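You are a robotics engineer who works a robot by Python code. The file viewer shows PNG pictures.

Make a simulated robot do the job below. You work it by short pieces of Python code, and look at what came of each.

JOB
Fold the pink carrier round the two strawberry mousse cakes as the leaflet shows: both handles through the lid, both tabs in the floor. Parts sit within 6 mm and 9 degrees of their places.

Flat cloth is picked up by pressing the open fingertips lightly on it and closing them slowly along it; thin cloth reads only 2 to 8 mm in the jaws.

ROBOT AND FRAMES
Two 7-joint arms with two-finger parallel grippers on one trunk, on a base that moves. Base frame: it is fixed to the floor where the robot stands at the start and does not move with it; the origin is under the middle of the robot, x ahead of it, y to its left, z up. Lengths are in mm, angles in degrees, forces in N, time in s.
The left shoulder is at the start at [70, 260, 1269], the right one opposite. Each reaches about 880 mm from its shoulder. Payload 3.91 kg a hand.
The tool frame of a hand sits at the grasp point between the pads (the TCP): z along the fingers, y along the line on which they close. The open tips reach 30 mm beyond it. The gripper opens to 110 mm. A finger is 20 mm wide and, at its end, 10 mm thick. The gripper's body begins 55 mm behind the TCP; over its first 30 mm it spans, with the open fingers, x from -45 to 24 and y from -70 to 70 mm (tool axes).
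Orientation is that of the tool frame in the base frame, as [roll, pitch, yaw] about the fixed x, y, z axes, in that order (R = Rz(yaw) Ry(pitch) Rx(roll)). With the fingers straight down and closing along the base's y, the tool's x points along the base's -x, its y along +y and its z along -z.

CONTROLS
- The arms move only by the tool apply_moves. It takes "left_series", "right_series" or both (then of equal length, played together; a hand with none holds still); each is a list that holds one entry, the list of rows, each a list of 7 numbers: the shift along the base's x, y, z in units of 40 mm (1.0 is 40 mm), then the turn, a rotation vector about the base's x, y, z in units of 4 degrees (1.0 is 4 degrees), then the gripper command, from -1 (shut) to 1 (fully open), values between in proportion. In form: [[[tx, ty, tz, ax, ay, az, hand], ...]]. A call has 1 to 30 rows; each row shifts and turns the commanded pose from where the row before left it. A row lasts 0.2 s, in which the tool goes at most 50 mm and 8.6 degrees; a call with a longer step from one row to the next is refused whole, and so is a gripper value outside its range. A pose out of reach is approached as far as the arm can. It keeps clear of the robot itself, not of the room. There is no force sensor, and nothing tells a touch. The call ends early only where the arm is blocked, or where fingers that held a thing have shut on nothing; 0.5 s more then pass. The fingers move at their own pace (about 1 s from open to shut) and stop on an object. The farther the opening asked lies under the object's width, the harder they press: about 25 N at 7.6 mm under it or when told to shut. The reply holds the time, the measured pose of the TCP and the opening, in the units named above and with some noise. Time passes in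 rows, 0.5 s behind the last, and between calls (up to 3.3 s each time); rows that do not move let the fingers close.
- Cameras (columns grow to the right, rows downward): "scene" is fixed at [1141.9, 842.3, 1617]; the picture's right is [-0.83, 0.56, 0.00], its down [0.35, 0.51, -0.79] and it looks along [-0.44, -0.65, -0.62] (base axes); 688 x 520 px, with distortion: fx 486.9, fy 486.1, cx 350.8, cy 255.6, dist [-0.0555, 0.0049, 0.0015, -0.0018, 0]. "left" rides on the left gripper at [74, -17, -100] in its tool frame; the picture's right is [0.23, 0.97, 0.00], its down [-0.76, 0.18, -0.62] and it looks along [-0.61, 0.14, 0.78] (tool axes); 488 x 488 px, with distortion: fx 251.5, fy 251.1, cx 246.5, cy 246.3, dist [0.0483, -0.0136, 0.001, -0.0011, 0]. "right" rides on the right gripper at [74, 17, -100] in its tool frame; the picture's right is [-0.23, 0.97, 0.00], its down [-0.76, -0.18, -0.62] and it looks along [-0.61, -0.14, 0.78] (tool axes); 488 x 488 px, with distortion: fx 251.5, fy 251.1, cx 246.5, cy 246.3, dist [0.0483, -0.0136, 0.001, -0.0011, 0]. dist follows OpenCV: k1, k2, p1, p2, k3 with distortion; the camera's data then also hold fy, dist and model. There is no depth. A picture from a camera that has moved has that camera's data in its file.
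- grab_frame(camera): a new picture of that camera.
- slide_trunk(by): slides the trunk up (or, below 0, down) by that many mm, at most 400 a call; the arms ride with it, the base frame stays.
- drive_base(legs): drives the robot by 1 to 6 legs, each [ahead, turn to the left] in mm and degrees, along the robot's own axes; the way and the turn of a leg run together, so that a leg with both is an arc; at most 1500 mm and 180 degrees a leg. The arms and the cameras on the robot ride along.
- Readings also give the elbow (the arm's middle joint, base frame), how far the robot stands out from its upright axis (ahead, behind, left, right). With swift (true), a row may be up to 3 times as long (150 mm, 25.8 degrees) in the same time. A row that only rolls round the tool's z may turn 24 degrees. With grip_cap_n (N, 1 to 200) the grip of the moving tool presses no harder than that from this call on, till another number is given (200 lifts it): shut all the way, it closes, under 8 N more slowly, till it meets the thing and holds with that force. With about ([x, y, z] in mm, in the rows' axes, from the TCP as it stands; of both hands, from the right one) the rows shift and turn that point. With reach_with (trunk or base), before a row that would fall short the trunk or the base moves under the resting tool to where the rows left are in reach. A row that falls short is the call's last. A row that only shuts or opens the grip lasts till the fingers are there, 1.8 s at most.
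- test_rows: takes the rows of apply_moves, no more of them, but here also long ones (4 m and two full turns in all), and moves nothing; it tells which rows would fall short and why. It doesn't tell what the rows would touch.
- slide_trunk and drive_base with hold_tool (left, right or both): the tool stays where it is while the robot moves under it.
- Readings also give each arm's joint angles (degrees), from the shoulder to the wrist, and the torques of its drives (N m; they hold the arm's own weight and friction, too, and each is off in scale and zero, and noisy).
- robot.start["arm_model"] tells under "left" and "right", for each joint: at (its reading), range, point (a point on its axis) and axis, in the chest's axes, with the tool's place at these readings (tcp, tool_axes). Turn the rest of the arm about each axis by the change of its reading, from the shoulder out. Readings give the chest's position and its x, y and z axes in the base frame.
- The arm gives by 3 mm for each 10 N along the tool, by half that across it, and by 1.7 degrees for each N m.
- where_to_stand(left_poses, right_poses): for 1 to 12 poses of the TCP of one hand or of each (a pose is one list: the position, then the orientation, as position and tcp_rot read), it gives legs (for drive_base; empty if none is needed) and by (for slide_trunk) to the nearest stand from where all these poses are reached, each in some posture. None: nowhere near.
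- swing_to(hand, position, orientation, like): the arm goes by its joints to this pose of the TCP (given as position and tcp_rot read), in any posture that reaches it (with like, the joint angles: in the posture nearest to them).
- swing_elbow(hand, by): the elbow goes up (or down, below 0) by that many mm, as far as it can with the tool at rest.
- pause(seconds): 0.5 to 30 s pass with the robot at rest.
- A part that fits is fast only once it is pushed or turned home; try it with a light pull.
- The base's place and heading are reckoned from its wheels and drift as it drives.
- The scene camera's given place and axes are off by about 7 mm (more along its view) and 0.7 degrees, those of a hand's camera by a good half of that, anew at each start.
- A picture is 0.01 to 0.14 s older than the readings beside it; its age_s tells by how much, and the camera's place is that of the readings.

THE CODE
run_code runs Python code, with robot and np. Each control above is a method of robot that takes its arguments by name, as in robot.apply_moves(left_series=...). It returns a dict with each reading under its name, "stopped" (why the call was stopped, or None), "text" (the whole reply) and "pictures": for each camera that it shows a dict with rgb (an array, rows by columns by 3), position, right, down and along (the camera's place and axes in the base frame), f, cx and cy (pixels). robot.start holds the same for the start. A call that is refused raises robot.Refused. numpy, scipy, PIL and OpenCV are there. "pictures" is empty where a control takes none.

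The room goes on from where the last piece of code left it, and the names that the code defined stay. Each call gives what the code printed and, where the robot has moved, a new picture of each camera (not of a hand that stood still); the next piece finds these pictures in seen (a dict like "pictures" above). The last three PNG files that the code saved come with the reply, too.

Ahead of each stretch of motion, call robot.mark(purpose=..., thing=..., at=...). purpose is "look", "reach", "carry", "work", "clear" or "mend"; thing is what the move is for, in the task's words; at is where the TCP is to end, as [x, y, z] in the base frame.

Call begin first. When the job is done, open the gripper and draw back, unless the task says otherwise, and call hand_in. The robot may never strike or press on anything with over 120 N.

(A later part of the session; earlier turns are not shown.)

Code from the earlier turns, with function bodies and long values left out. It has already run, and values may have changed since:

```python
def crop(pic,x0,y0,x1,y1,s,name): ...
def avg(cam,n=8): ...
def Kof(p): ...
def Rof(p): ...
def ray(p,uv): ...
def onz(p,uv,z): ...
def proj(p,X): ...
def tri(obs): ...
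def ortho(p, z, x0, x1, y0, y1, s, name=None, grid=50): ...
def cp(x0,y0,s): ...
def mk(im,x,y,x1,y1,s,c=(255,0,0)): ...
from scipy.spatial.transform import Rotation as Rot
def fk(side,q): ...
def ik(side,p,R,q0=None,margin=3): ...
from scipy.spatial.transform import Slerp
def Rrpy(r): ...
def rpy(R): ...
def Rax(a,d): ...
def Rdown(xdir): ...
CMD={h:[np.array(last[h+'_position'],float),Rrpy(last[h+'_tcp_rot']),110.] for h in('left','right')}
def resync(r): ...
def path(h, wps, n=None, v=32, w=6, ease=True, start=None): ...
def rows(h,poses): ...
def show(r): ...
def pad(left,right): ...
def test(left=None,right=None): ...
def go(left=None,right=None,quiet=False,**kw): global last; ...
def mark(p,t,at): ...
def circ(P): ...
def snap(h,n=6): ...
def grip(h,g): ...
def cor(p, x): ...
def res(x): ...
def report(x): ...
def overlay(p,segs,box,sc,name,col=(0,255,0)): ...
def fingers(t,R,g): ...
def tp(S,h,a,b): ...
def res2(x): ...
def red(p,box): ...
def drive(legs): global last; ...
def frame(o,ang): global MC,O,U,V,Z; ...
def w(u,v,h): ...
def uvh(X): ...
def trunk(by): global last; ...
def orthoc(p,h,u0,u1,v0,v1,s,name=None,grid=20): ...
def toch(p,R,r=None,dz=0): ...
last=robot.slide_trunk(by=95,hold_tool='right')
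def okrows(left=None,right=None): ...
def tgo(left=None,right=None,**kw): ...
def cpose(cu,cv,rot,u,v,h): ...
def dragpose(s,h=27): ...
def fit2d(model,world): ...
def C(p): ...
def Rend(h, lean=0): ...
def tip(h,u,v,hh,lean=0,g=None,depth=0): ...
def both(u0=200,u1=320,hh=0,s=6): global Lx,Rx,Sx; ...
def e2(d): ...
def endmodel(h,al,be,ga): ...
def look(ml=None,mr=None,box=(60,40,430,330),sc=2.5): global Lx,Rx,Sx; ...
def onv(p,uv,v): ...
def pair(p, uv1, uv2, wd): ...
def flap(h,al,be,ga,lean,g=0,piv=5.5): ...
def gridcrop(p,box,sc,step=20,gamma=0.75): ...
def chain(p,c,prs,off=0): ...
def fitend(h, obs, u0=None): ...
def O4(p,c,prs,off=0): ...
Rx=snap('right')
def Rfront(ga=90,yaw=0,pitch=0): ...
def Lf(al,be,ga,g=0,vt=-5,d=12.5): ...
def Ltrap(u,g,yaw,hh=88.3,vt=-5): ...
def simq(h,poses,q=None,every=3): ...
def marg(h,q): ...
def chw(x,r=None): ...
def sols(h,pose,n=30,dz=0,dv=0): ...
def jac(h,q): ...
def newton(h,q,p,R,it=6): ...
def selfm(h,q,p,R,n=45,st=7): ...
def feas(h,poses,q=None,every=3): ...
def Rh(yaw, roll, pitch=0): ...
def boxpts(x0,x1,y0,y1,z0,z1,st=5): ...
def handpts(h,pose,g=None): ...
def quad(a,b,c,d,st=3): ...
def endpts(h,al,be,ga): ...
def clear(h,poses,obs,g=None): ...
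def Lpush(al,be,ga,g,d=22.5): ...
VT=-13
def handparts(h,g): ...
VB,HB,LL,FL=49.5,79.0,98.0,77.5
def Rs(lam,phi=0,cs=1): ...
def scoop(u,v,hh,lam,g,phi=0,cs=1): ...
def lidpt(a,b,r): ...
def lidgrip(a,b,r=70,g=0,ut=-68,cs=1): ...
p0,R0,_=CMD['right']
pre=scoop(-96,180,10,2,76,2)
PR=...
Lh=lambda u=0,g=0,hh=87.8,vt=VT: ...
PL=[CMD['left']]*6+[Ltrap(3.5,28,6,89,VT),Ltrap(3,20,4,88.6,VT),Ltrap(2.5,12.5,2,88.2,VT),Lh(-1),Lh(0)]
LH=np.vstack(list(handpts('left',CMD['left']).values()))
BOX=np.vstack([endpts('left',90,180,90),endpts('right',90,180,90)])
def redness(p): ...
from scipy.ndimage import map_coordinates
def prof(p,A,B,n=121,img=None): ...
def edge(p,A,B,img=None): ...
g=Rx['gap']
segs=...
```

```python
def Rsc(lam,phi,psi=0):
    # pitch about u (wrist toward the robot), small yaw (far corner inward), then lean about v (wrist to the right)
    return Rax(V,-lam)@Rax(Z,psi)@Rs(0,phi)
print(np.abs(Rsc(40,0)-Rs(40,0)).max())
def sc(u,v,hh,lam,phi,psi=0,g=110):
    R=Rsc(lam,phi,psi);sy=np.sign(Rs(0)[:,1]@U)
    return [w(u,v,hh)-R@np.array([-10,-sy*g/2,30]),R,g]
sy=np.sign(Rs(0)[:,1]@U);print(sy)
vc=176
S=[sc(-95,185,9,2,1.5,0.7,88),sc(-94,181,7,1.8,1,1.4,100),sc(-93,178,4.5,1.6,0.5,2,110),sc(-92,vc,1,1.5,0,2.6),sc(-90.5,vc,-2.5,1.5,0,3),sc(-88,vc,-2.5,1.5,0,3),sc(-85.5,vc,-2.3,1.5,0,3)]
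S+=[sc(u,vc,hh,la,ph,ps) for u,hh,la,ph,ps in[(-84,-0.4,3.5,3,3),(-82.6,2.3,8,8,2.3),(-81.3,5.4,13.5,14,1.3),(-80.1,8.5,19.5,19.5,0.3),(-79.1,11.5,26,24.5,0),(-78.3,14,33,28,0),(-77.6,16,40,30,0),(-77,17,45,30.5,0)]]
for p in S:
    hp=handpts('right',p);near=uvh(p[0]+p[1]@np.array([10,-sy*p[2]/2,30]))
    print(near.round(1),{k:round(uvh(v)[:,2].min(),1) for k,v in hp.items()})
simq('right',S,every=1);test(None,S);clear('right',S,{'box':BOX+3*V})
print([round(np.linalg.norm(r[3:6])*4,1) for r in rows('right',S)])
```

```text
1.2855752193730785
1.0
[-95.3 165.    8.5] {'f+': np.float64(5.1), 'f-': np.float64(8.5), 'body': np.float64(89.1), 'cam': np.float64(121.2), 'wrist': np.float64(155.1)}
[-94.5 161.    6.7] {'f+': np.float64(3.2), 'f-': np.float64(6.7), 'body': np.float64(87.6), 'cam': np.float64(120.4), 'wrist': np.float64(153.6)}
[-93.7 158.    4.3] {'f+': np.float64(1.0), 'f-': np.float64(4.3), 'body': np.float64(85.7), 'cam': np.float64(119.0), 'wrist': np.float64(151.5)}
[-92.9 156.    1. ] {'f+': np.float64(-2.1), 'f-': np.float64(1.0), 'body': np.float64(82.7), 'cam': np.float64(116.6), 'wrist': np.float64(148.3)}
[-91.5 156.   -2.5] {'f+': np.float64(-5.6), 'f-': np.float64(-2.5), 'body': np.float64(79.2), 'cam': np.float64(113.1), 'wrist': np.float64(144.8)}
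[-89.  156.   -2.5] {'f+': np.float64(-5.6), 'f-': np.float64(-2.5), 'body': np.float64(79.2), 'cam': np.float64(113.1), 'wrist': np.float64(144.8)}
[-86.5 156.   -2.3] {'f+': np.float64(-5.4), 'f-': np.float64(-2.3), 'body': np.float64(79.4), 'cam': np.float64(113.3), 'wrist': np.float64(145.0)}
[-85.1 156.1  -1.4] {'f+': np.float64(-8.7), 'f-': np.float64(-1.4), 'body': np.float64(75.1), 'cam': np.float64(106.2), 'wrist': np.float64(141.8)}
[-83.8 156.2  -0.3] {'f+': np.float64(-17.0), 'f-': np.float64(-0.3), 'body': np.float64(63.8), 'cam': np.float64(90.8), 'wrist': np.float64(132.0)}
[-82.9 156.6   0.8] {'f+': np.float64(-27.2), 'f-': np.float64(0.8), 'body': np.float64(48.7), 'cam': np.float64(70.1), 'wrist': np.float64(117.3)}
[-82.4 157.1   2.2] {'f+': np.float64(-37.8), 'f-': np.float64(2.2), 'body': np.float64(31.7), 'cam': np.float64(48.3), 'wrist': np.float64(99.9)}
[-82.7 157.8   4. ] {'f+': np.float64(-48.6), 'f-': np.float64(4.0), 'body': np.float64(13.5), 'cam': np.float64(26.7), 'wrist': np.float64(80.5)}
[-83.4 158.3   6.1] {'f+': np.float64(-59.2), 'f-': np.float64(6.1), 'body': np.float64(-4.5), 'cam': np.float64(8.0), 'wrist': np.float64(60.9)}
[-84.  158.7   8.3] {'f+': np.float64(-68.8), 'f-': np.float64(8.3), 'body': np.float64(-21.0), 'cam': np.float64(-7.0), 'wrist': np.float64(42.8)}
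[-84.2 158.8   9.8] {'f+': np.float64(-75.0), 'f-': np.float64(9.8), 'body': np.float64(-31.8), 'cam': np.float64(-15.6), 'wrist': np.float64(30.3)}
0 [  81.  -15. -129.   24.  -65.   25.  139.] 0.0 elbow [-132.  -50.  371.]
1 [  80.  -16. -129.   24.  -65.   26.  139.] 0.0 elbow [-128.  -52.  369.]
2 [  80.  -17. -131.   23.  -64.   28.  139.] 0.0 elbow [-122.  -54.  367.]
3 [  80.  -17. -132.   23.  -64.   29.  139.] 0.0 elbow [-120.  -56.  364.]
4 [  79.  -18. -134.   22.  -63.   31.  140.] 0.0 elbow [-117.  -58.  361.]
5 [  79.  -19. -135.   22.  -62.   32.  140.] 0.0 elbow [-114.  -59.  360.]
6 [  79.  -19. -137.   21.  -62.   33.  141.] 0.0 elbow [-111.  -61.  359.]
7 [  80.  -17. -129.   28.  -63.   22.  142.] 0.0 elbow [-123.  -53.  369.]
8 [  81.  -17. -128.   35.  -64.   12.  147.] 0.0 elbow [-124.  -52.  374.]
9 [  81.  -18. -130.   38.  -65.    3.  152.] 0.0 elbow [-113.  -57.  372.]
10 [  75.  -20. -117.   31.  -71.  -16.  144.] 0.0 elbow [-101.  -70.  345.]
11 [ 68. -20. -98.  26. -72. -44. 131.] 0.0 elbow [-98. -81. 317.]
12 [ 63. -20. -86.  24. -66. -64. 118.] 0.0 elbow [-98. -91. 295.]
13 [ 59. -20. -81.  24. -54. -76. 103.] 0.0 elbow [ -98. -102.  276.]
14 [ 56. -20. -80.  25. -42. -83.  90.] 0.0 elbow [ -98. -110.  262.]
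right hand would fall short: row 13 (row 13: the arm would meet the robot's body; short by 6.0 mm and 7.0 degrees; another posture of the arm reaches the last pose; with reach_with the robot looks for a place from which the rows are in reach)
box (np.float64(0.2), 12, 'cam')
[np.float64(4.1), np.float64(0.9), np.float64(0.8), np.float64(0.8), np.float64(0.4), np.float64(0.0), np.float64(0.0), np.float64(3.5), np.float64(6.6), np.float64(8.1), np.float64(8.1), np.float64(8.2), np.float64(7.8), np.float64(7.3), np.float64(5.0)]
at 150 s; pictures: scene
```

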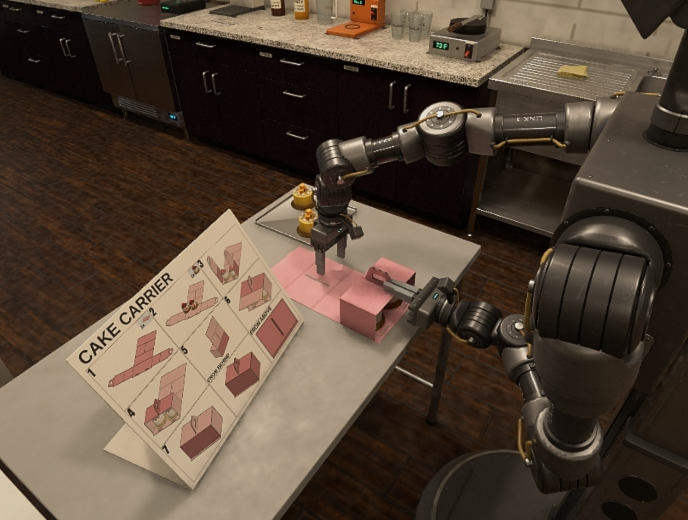

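```python
def Rsc(lam,phi,psi=0):
    return Rax(V,lam)@Rax(Z,psi)@Rs(0,phi)
print(np.abs(Rsc(40,0)-Rs(40,0)).max())
vc=180
S0=[sc(-95,187,9,2,1.5,0.7,88),sc(-94,184,7,1.8,1,1.4,100),sc(-93,182,4.5,1.6,0.5,2,110),sc(-92,vc,1,1.5,0,2.6),sc(-90.5,vc,-2.5,1.5,0,3)]
S1=[sc(-88,vc,-2.5,1.5,0,3),sc(-85.5,vc,-2.3,1.5,0,3)]
S1+=[sc(u,vc,hh,la,ph,ps) for u,hh,la,ph,ps in[(-84,-0.4,4,3,3),(-82.6,2.3,9.5,7.5,2.3),(-81.3,5.4,16.3,12,1.3),(-80.1,8.5,23.5,16,0.3),(-79.1,11.5,31,19.5,0),(-78.3,14,39,21.5,0),(-77.6,16,45,22,0)]]
S=S0+S1
for p in S:
    hp=handpts('right',p);near=uvh(p[0]+p[1]@np.array([10,-sy*p[2]/2,30]))
    print(near.round(1),{k:float(round(uvh(v)[:,2].min(),1)) for k,v in hp.items()},uvh(p[0]+p[1]@np.array([74,17,-100])).round())
simq('right',S,every=1);test(None,S);clear('right',S,{'box':BOX+3*V})
print([float(round(np.linalg.norm(r[3:6])*4,1)) for r in rows('right',S)])
```

```text
1.1102230246251565e-16
[-95.2 167.    8.5] {'f+': 11.5, 'f-': 8.1, 'body': 92.1, 'cam': 125.4, 'wrist': 158.2} [-40.  99. 139.]
[-94.5 164.    6.6] {'f+': 9.8, 'f-': 6.3, 'body': 90.7, 'cam': 124.4, 'wrist': 156.7} [-33.  96. 137.]
[-93.7 162.    4.3] {'f+': 7.4, 'f-': 4.0, 'body': 88.7, 'cam': 122.8, 'wrist': 154.5} [-28.  94. 136.]
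[-92.9 160.    1. ] {'f+': 3.9, 'f-': 0.7, 'body': 85.5, 'cam': 120.2, 'wrist': 151.2} [-27.  93. 133.]
[-91.5 160.   -2.5] {'f+': 0.3, 'f-': -2.8, 'body': 82.0, 'cam': 116.7, 'wrist': 147.7} [-26.  92. 129.]
[-89.  160.   -2.5] {'f+': 0.3, 'f-': -2.8, 'body': 82.0, 'cam': 116.7, 'wrist': 147.7} [-24.  92. 129.]
[-86.5 160.   -2.3] {'f+': 0.5, 'f-': -2.6, 'body': 82.2, 'cam': 116.9, 'wrist': 147.9} [-21.  92. 129.]
[-85.  160.1  -1.5] {'f+': 6.1, 'f-': -2.2, 'body': 81.3, 'cam': 114.6, 'wrist': 148.3} [-26.  86. 129.]
[-83.  160.2  -0.4] {'f+': 17.7, 'f-': -2.1, 'body': 78.3, 'cam': 111.3, 'wrist': 147.0} [-35.  77. 130.]
[-80.6 160.4   1.3] {'f+': 32.1, 'f-': -1.5, 'body': 73.9, 'cam': 108.0, 'wrist': 143.7} [-45.  69. 130.]
[-78.  160.8   3.4] {'f+': 47.3, 'f-': -0.6, 'body': 68.7, 'cam': 105.2, 'wrist': 138.8} [-55.  63. 130.]
[-75.7 161.1   5.8] {'f+': 62.4, 'f-': 0.6, 'body': 62.7, 'cam': 102.2, 'wrist': 131.8} [-66.  57. 130.]
[-73.7 161.4   8.3] {'f+': 77.5, 'f-': 2.0, 'body': 56.3, 'cam': 100.7, 'wrist': 123.1} [-79.  54. 129.]
[-72.3 161.5  10.7] {'f+': 88.5, 'f-': 3.6, 'body': 52.1, 'cam': 101.0, 'wrist': 116.6} [-90.  53. 130.]
0 [  81.  -10. -119.   30.  -65.   19.  137.] 0.0 elbow [-161.  -39.  377.]
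1 [  81.  -12. -121.   28.  -65.   21.  136.] 0.0 elbow [-151.  -43.  374.]
2 [  80.  -14. -124.   25.  -65.   24.  136.] 0.0 elbow [-139.  -47.  370.]
3 [  80.  -15. -126.   24.  -64.   26.  136.] 0.0 elbow [-135.  -49.  367.]
4 [  79.  -15. -127.   23.  -63.   27.  136.] 0.0 elbow [-132.  -51.  364.]
5 [  79.  -16. -128.   23.  -63.   28.  137.] 0.0 elbow [-128.  -53.  363.]
6 [  79.  -17. -129.   22.  -63.   29.  137.] 0.0 elbow [-125.  -54.  362.]
7 [  80.   -8. -113.   37.  -64.   11.  137.] 0.0 elbow [-176.  -36.  374.]
8 [  80.    2. -107.   54.  -58.    2.  144.] 0.0 elbow [-237.  -27.  377.]
9 [  79.    9. -103.   66.  -51.   -5.  147.] 0.0 elbow [-287.  -28.  372.]
10 [  77.   16. -101.   74.  -44.   -9.  147.] 0.0 elbow [-328.  -36.  361.]
11 [ 74.  21. -99.  79. -37. -11. 146.] 0.0 elbow [-363.  -48.  347.]
12 [ 71.  26. -96.  82. -29.  -9. 144.] 0.0 elbow [-392.  -63.  331.]
13 [ 69.  28. -95.  83. -24.  -6. 142.] 0.0 elbow [-408.  -74.  320.]
every row is in reach
box (np.float64(24.1), 12, 'cam')
[0.8, 0.9, 0.8, 0.8, 0.4, 0.0, 0.0, 4.0, 7.3, 8.3, 8.3, 8.3, 8.2, 6.0]
at 150 s; pictures: scene
```

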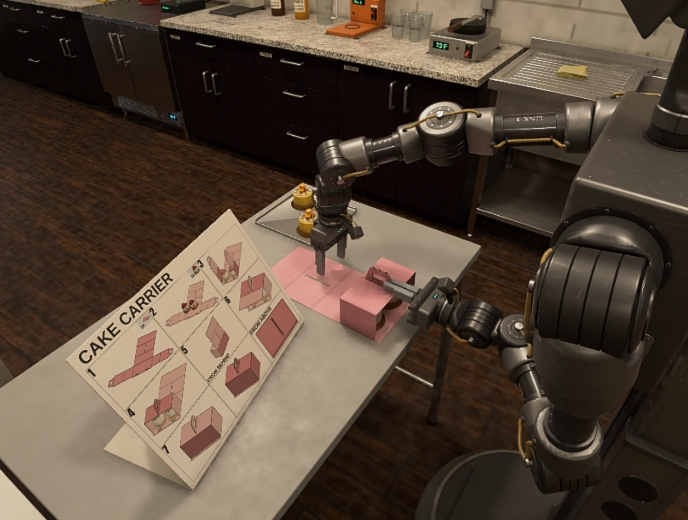

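```python
vc=177
S0=[sc(-95,186,9,2,1.5,0.7,88),sc(-94,182,7,1.8,1,1.4,100),sc(-93,179,4.5,1.6,0.5,2,110),sc(-92,vc,1,1.6,0,2.6),sc(-90.5,vc,-2.5,1.6,0,3),sc(-88,vc,-2.6,1.6,0,3),sc(-86,vc,-2.5,1.6,0,3)]
mark('reach','lid of the carrier',S0[-1][0])
r=tgo(None,S0)
def corner(): return uvh(np.array(last['right_position'])+Rrpy(last['right_tcp_rot'])@np.array([-10,-last['right_finger_gap']/2,30])).round(1)
Rx=snap('right');print(corner(),last['chest position'])
for v in(100,120,140,200,230): print(v,edge(Rx,w(-94,v,0),w(-78,v,0)).round(2))
crop(Rx,60,150,220,290,8,'o1.png')
```

```text
t 151.6 stopped: None
left [646.0, 263.7, 909.2] [104.7, -89.9, 8.5] gap 3.2 err [ 0.1  0.4 -0.1] q [-10.5, -7.0, -54.6, 101.2, 51.6, 3.5, 164.0] tq [1.62, -8.7, 0.9, 7.93, -0.58, 0.44, 0.08]
right [696.1, 59.9, 851.3] [178.6, 0.3, 116.1] gap 110.0 err [-2.3 -0.4  0.8] q [80.1, -13.9, -123.7, 28.0, -64.0, 22.7, 138.0] tq [26.36, -2.43, 2.88, -2.25, 0.65, 0.33, -0.13]
[-88.4 176.3  -1.5] [476.3, 655.4, 1271.5]
100 [-87.55 100.     0.  ]
120 [-87.46 120.     0.  ]
140 [-87.7 140.    0. ]
200 [-87.79 200.     0.  ]
230 [-87.83 230.     0.  ]
at 152 s; pictures: scene, right, left, o1.png
```

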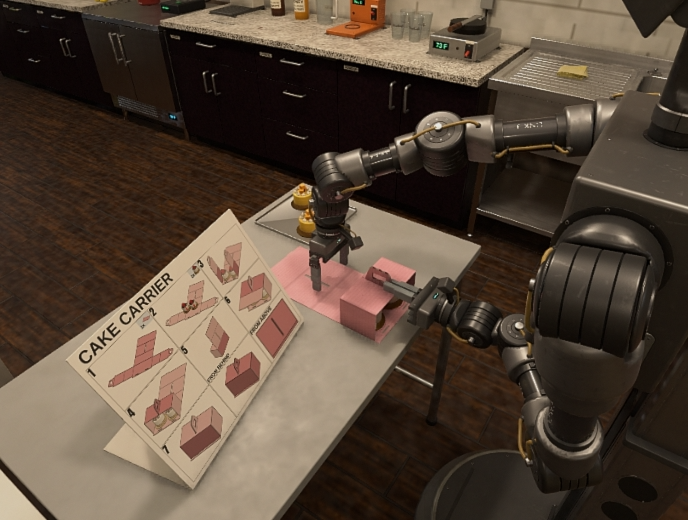

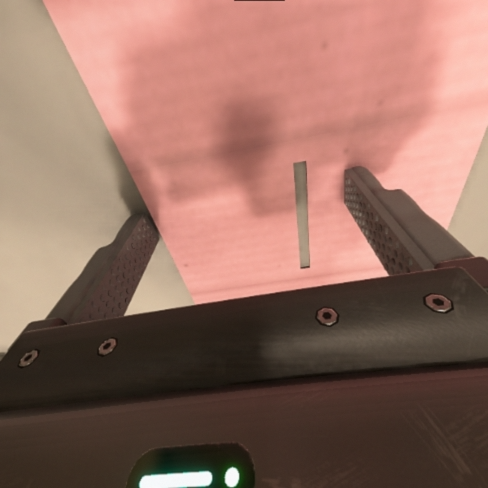

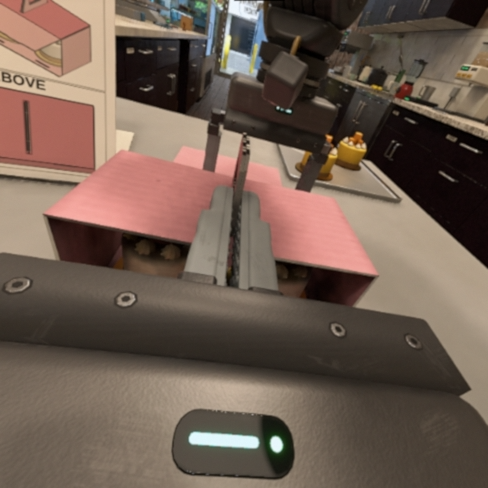

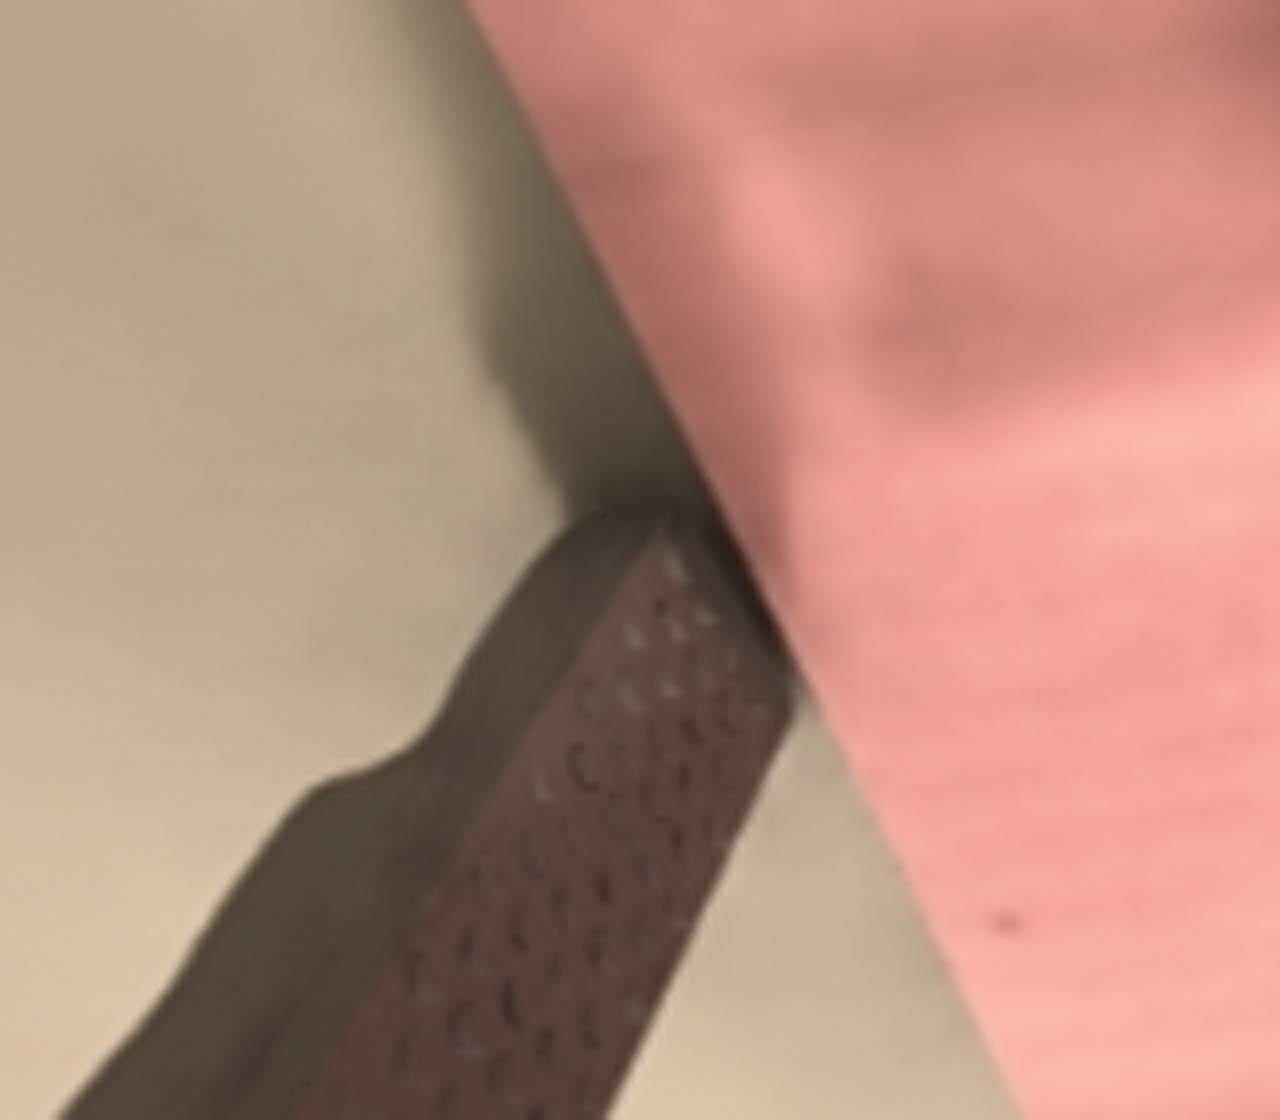

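```python
S1=[sc(u,vc,hh,la,ph,ps) for u,hh,la,ph,ps in[(-84.2,-2.4,1.6,0,3),(-83.6,-1.5,2.2,0.8,3),(-82.9,-0.3,3.8,2.6,3),(-82.0,1.3,6.5,5.2,2.7),(-81.1,3.1,10,8,2.2),(-80.2,5.2,14.5,11.3,1.5),(-79.3,7.7,20,15,0.7),(-78.5,10.5,27,18.5,0),(-77.8,13,34.5,21,0),(-77.2,15.3,42,22,0),(-76.8,16.5,46,22,0)]]
PL=[Lh(u) for u in[0,0,0.5,1.3,2.1,2.9,3.7,4.4,5,5.5,5.8]]
mark('work','lid of the carrier',S1[-1][0])
r=tgo(PL,S1)
Rx=snap('right');Sx=snap('scene');Lx=snap('left');print(corner())
crop(Rx,40,120,240,300,6,'o1.png');crop(Sx,250,180,480,400,5,'s.png')
```

```text
t 154.2 stopped: None
left [651.8, 266.5, 909.2] [99.2, -89.9, 14.3] gap 3.3 err [ 0.6  0.9 -0.1] q [-10.7, -6.4, -54.2, 101.9, 51.5, 3.2, 164.1] tq [1.07, -7.96, 0.88, 7.68, -0.63, 0.47, 0.08]
right [673.1, 58.9, 894.1] [131.8, 14.9, 96.9] gap 110.0 err [-0.7  0.9 -0.2] q [67.8, 28.9, -93.9, 84.3, -23.2, -6.6, 142.4] tq [25.11, 1.84, 8.53, 1.39, 1.64, 0.24, -0.05]
[-77.1 175.6  16.2]
at 154 s; pictures: scene, right, left, o1.png, s.png
```

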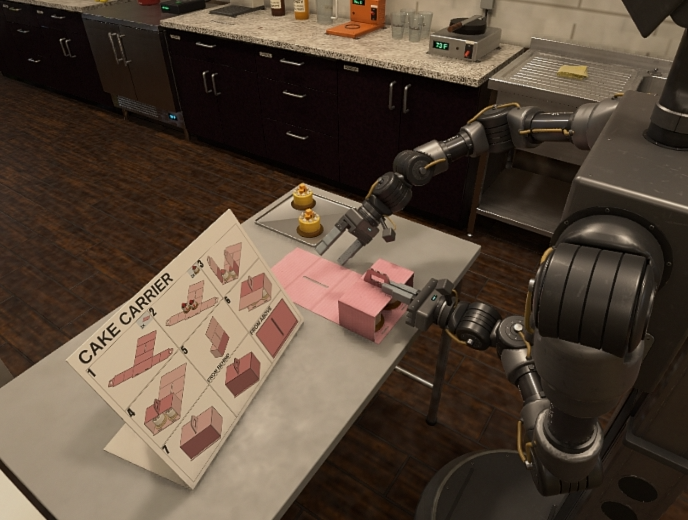

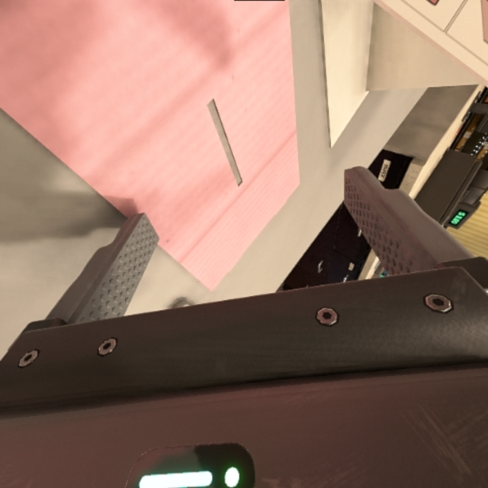

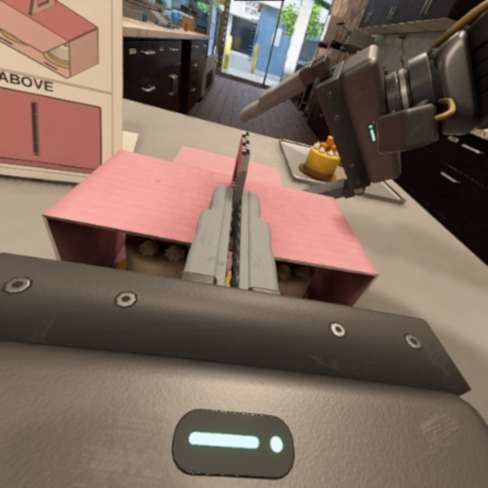

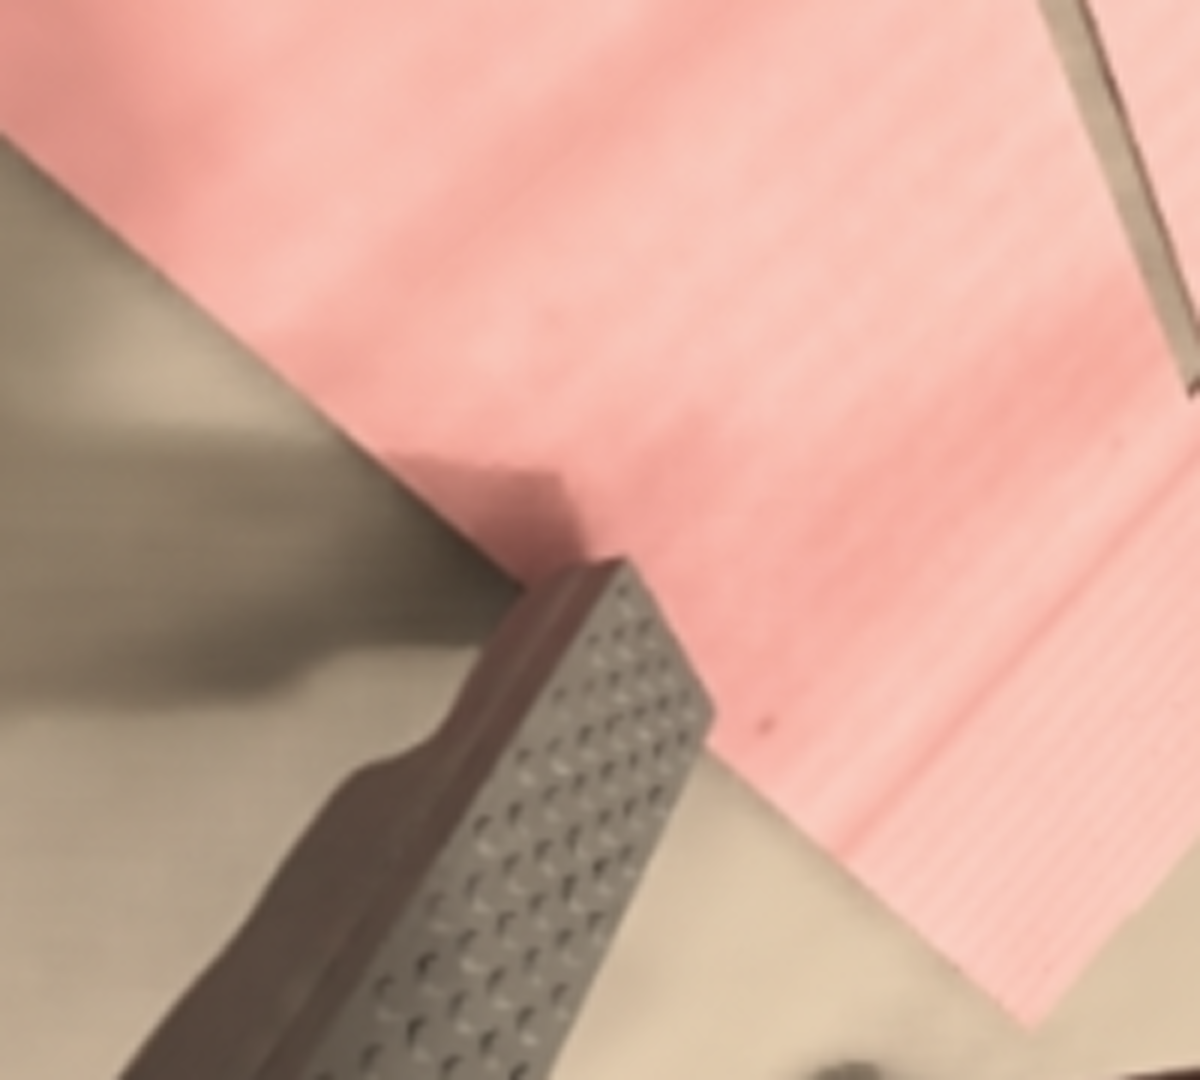

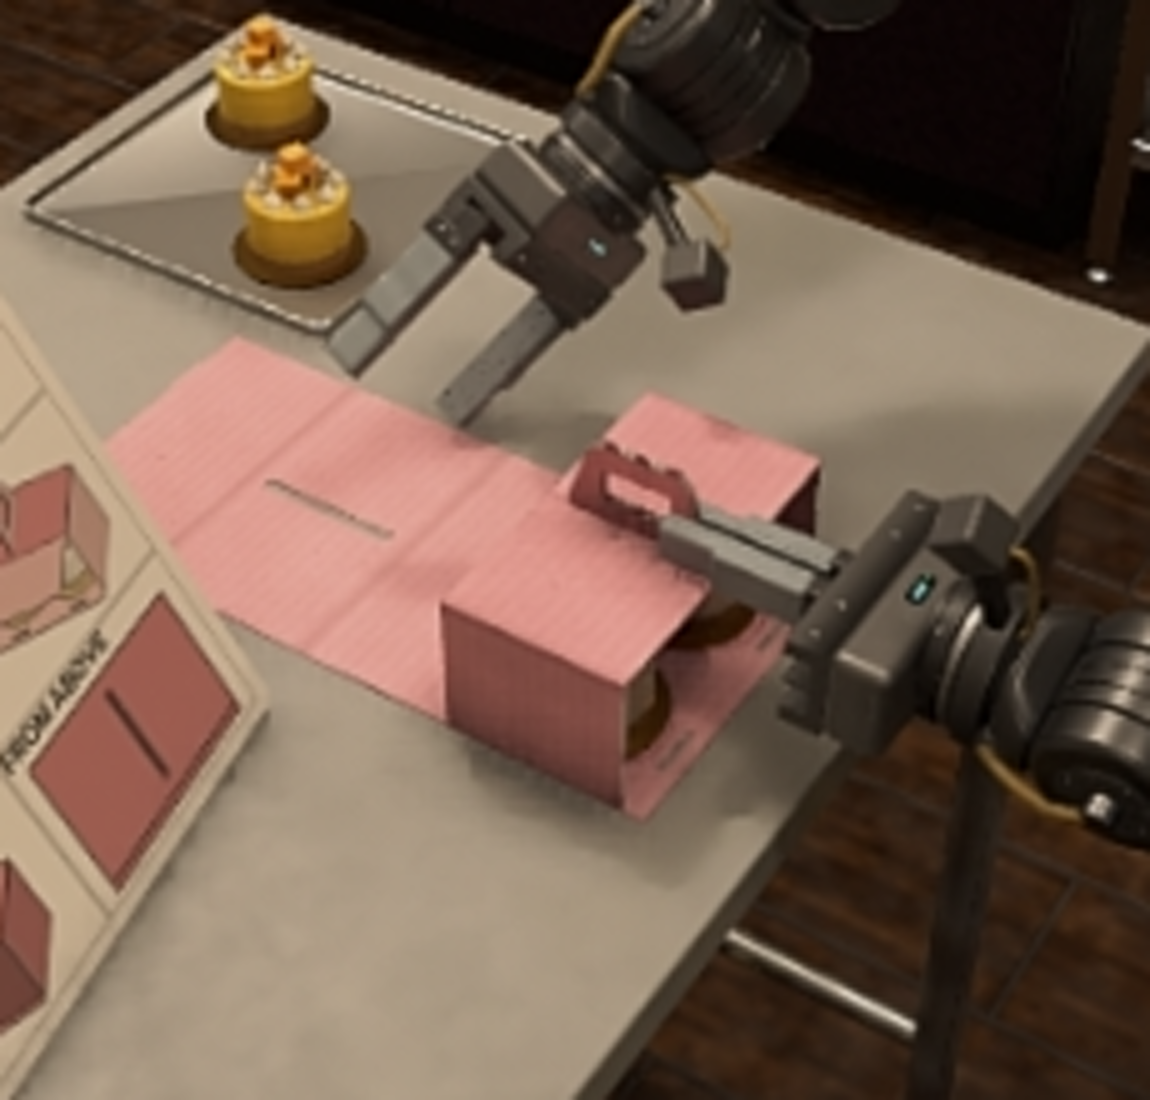

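```python
for v in(70,90,110,130,220,250,280): print(v,edge(Rx,w(-92,v,0),w(-72,v,0)).round(2),edge(Rx,w(80,v,0),w(102,v,0)).round(2) if v>140 else '')
orthoc(C(Rx),0,-120,110,40,320,4,'o1.png')
orthoc(C(Sx),0,-120,120,-80,320,3,'s.png')
sh=lambda segs,d:[np.array(s)+d for s in segs]
overlay(C(Lx),sh(endmodel('left',90,180,90)+endmodel('right',90,180,90),6.5*U+2.5*V),(30,100,400,330),5,'o2.png');
```

```text
70 [-83.31  70.     0.  ] 
90 [-85.65  90.     0.  ] 
110 [-81.44 110.     0.  ] 
130 [-81.23 130.     0.  ] 
220 [-81.06 220.     0.  ] [ 92.67 220.     0.  ]
250 [-80.78 250.     0.  ] [ 93.26 250.     0.  ]
280 [-80.51 280.     0.  ] [ 93.17 280.     0.  ]
at 154 s; pictures: o1.png, s.png, o2.png
```

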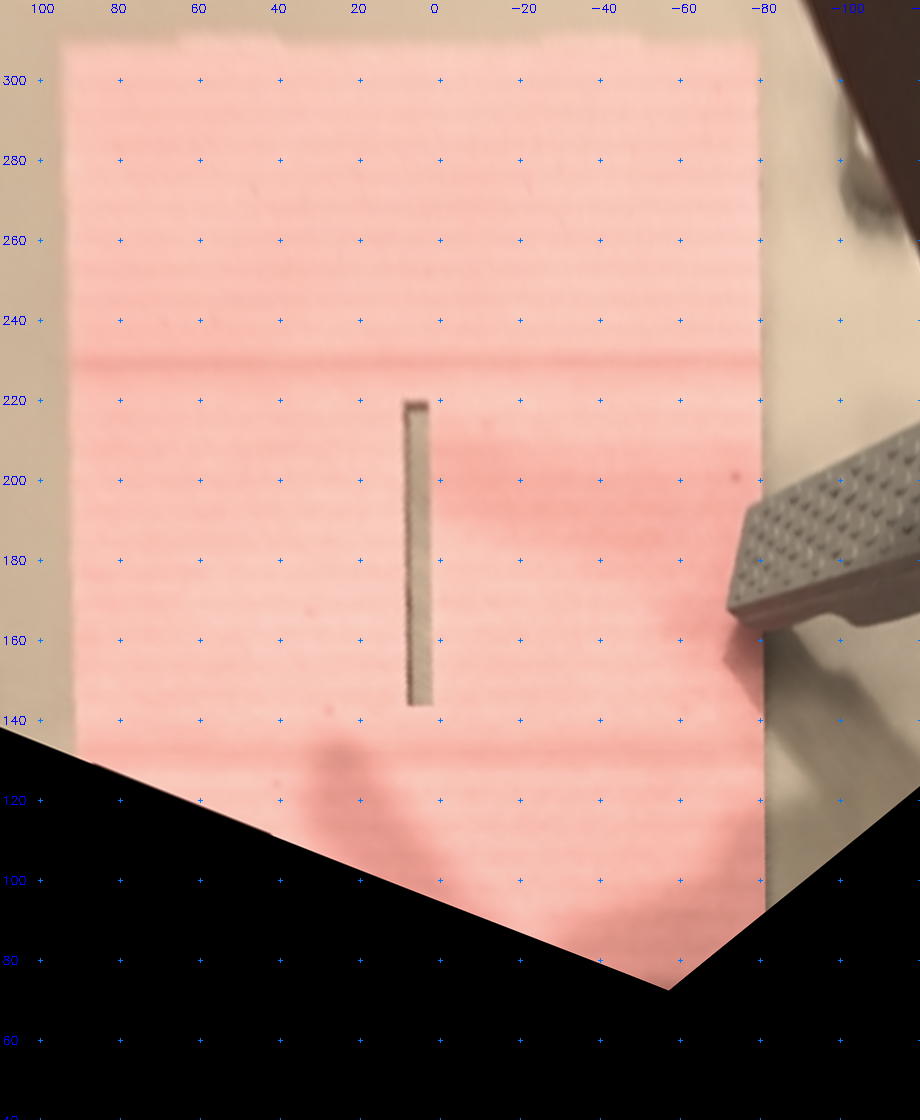

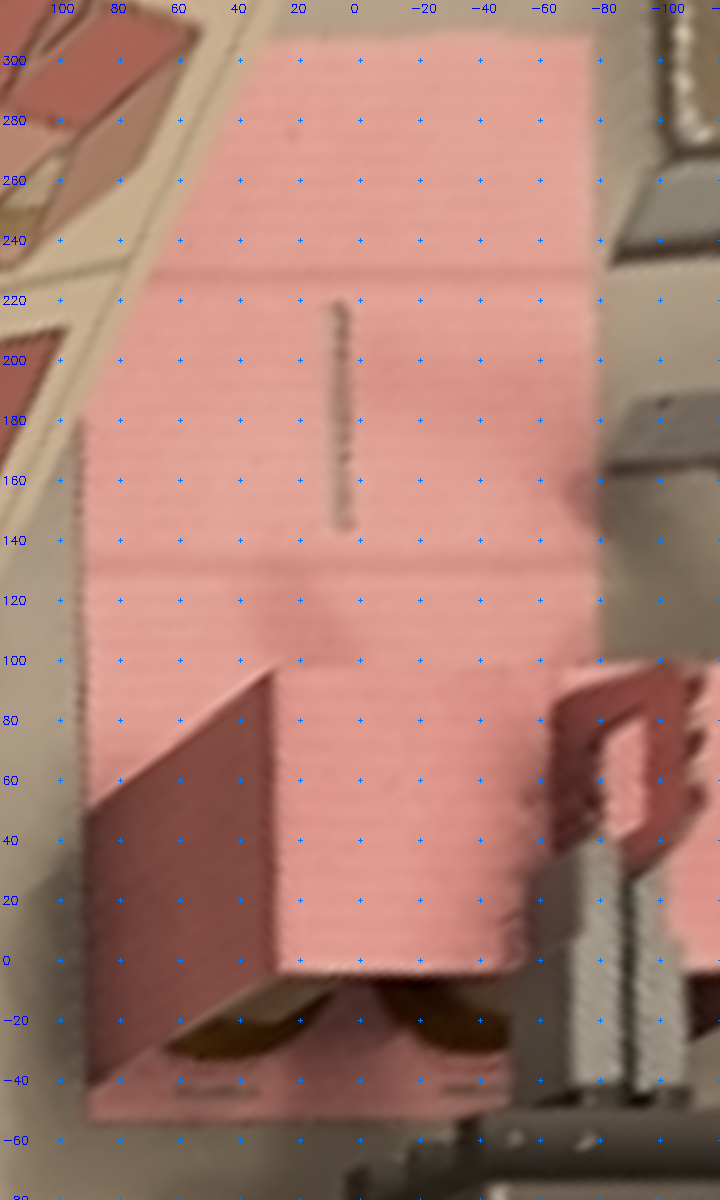

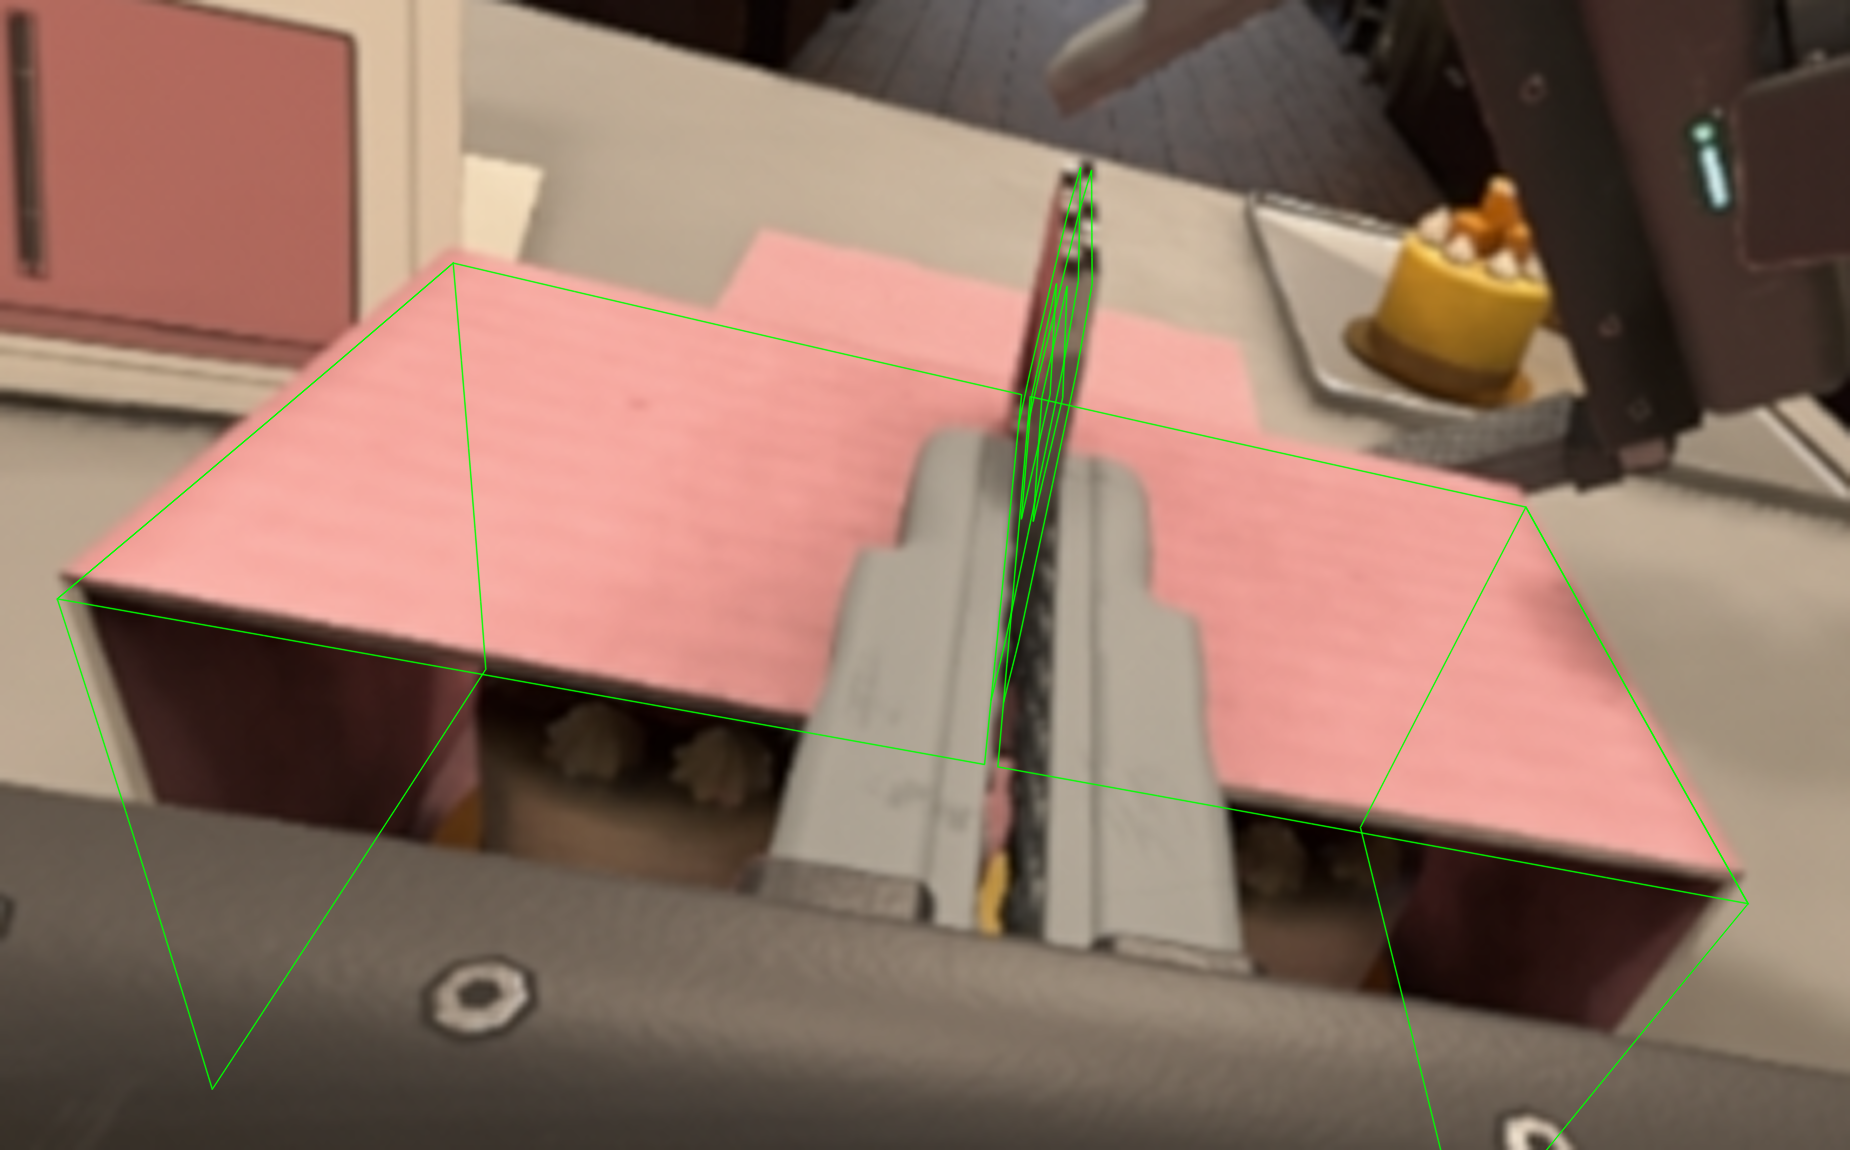

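```python
frame(w(4.4,3.0,0),23.41+0.45);ANG1=23.86
BOX=np.vstack([endpts('left',90,180,90),endpts('right',90,180,90)])
print(uvh(last['left_position']).round(1),uvh(CMD['left'][0]).round(1))
def slotp(b,n=0,lean=38,g=44,du=-0.5,vs=178.5):
    # lowest fingertip corners n above the lid's inner face, flap raised by b
    R=Rend('right',lean);p=w(du,vs,n)-R@np.array([10,0,30.]);Q=Rax(-U,b);H=w(0,VB,-0.8)
    return [H+Q@(p-H),Q@R,g]
LH=np.vstack(list(handpts('left',CMD['left'],3).values()))
for le in(30,38,45,50):
    hp=handpts('right',slotp(0,-1.5,le,56));print('lean',le,{k:float(round(uvh(v)[:,2].min(),1)) for k,v in hp.items()})
    for b in(45,50,55,60): print(' b',b,end=' ');clear('right',[slotp(b,-1.5,le,56)],{'box':BOX})
# the hand's real outline, seen by the other cameras
T=Rx['tcp'];segs=[]
def boxsegs(T,x0,x1,y0,y1,z0,z1):
    f=lambda *a:T[0]+T[1]@np.array(a,float)
    return [[f(x0,y0,z),f(x1,y0,z),f(x1,y1,z),f(x0,y1,z),f(x0,y0,z)] for z in(z0,z1)]+[[f(x,y,z0),f(x,y,z1)] for x in(x0,x1) for y in(y0,y1)]
segs=boxsegs(T,-25,24,-70,70,-115,-55)+boxsegs(T,55,100,-3,37,-135,-88)
overlay(C(Lx),segs,(230,10,488,220),5,'o1.png');overlay(C(Sx),segs,(300,170,420,280),9,'s.png');
```

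```text
[  2.7 -46.6  87.7] [  1.8 -46.   87.8]
lean 30 {'f+': -1.5, 'f-': -1.5, 'body': 65.1, 'cam': 55.7, 'wrist': 110.9}
 b 45 box (np.float64(10.9), 0, 'body')
 b 50 box (np.float64(10.2), 0, 'body')
 b 55 box (np.float64(8.8), 0, 'body')
 b 60 box (np.float64(6.7), 0, 'body')
lean 38 {'f+': -1.5, 'f-': -1.5, 'body': 56.9, 'cam': 36.1, 'wrist': 95.2}
 b 45 box (np.float64(6.8), 0, 'body')
 b 50 box (np.float64(5.0), 0, 'body')
 b 55 box (np.float64(4.1), 0, 'body')
 b 60 box (np.float64(2.7), 0, 'body')
lean 45 {'f+': -1.5, 'f-': -1.5, 'body': 48.7, 'cam': 18.3, 'wrist': 79.8}
 b 45 box (np.float64(6.7), 0, 'body')
 b 50 box (np.float64(2.2), 0, 'body')
 b 55 box (np.float64(1.0), 0, 'body')
 b 60 box (np.float64(0.6), 0, 'body')
lean 50 {'f+': -1.5, 'f-': -1.5, 'body': 42.4, 'cam': 5.4, 'wrist': 68.1}
 b 45 box (np.float64(6.7), 0, 'body')
 b 50 box (np.float64(2.1), 0, 'body')
 b 55 box (np.float64(0.3), 0, 'body')
 b 60 box (np.float64(0.4), 0, 'body')
at 154 s; pictures: o1.png, s.png
```

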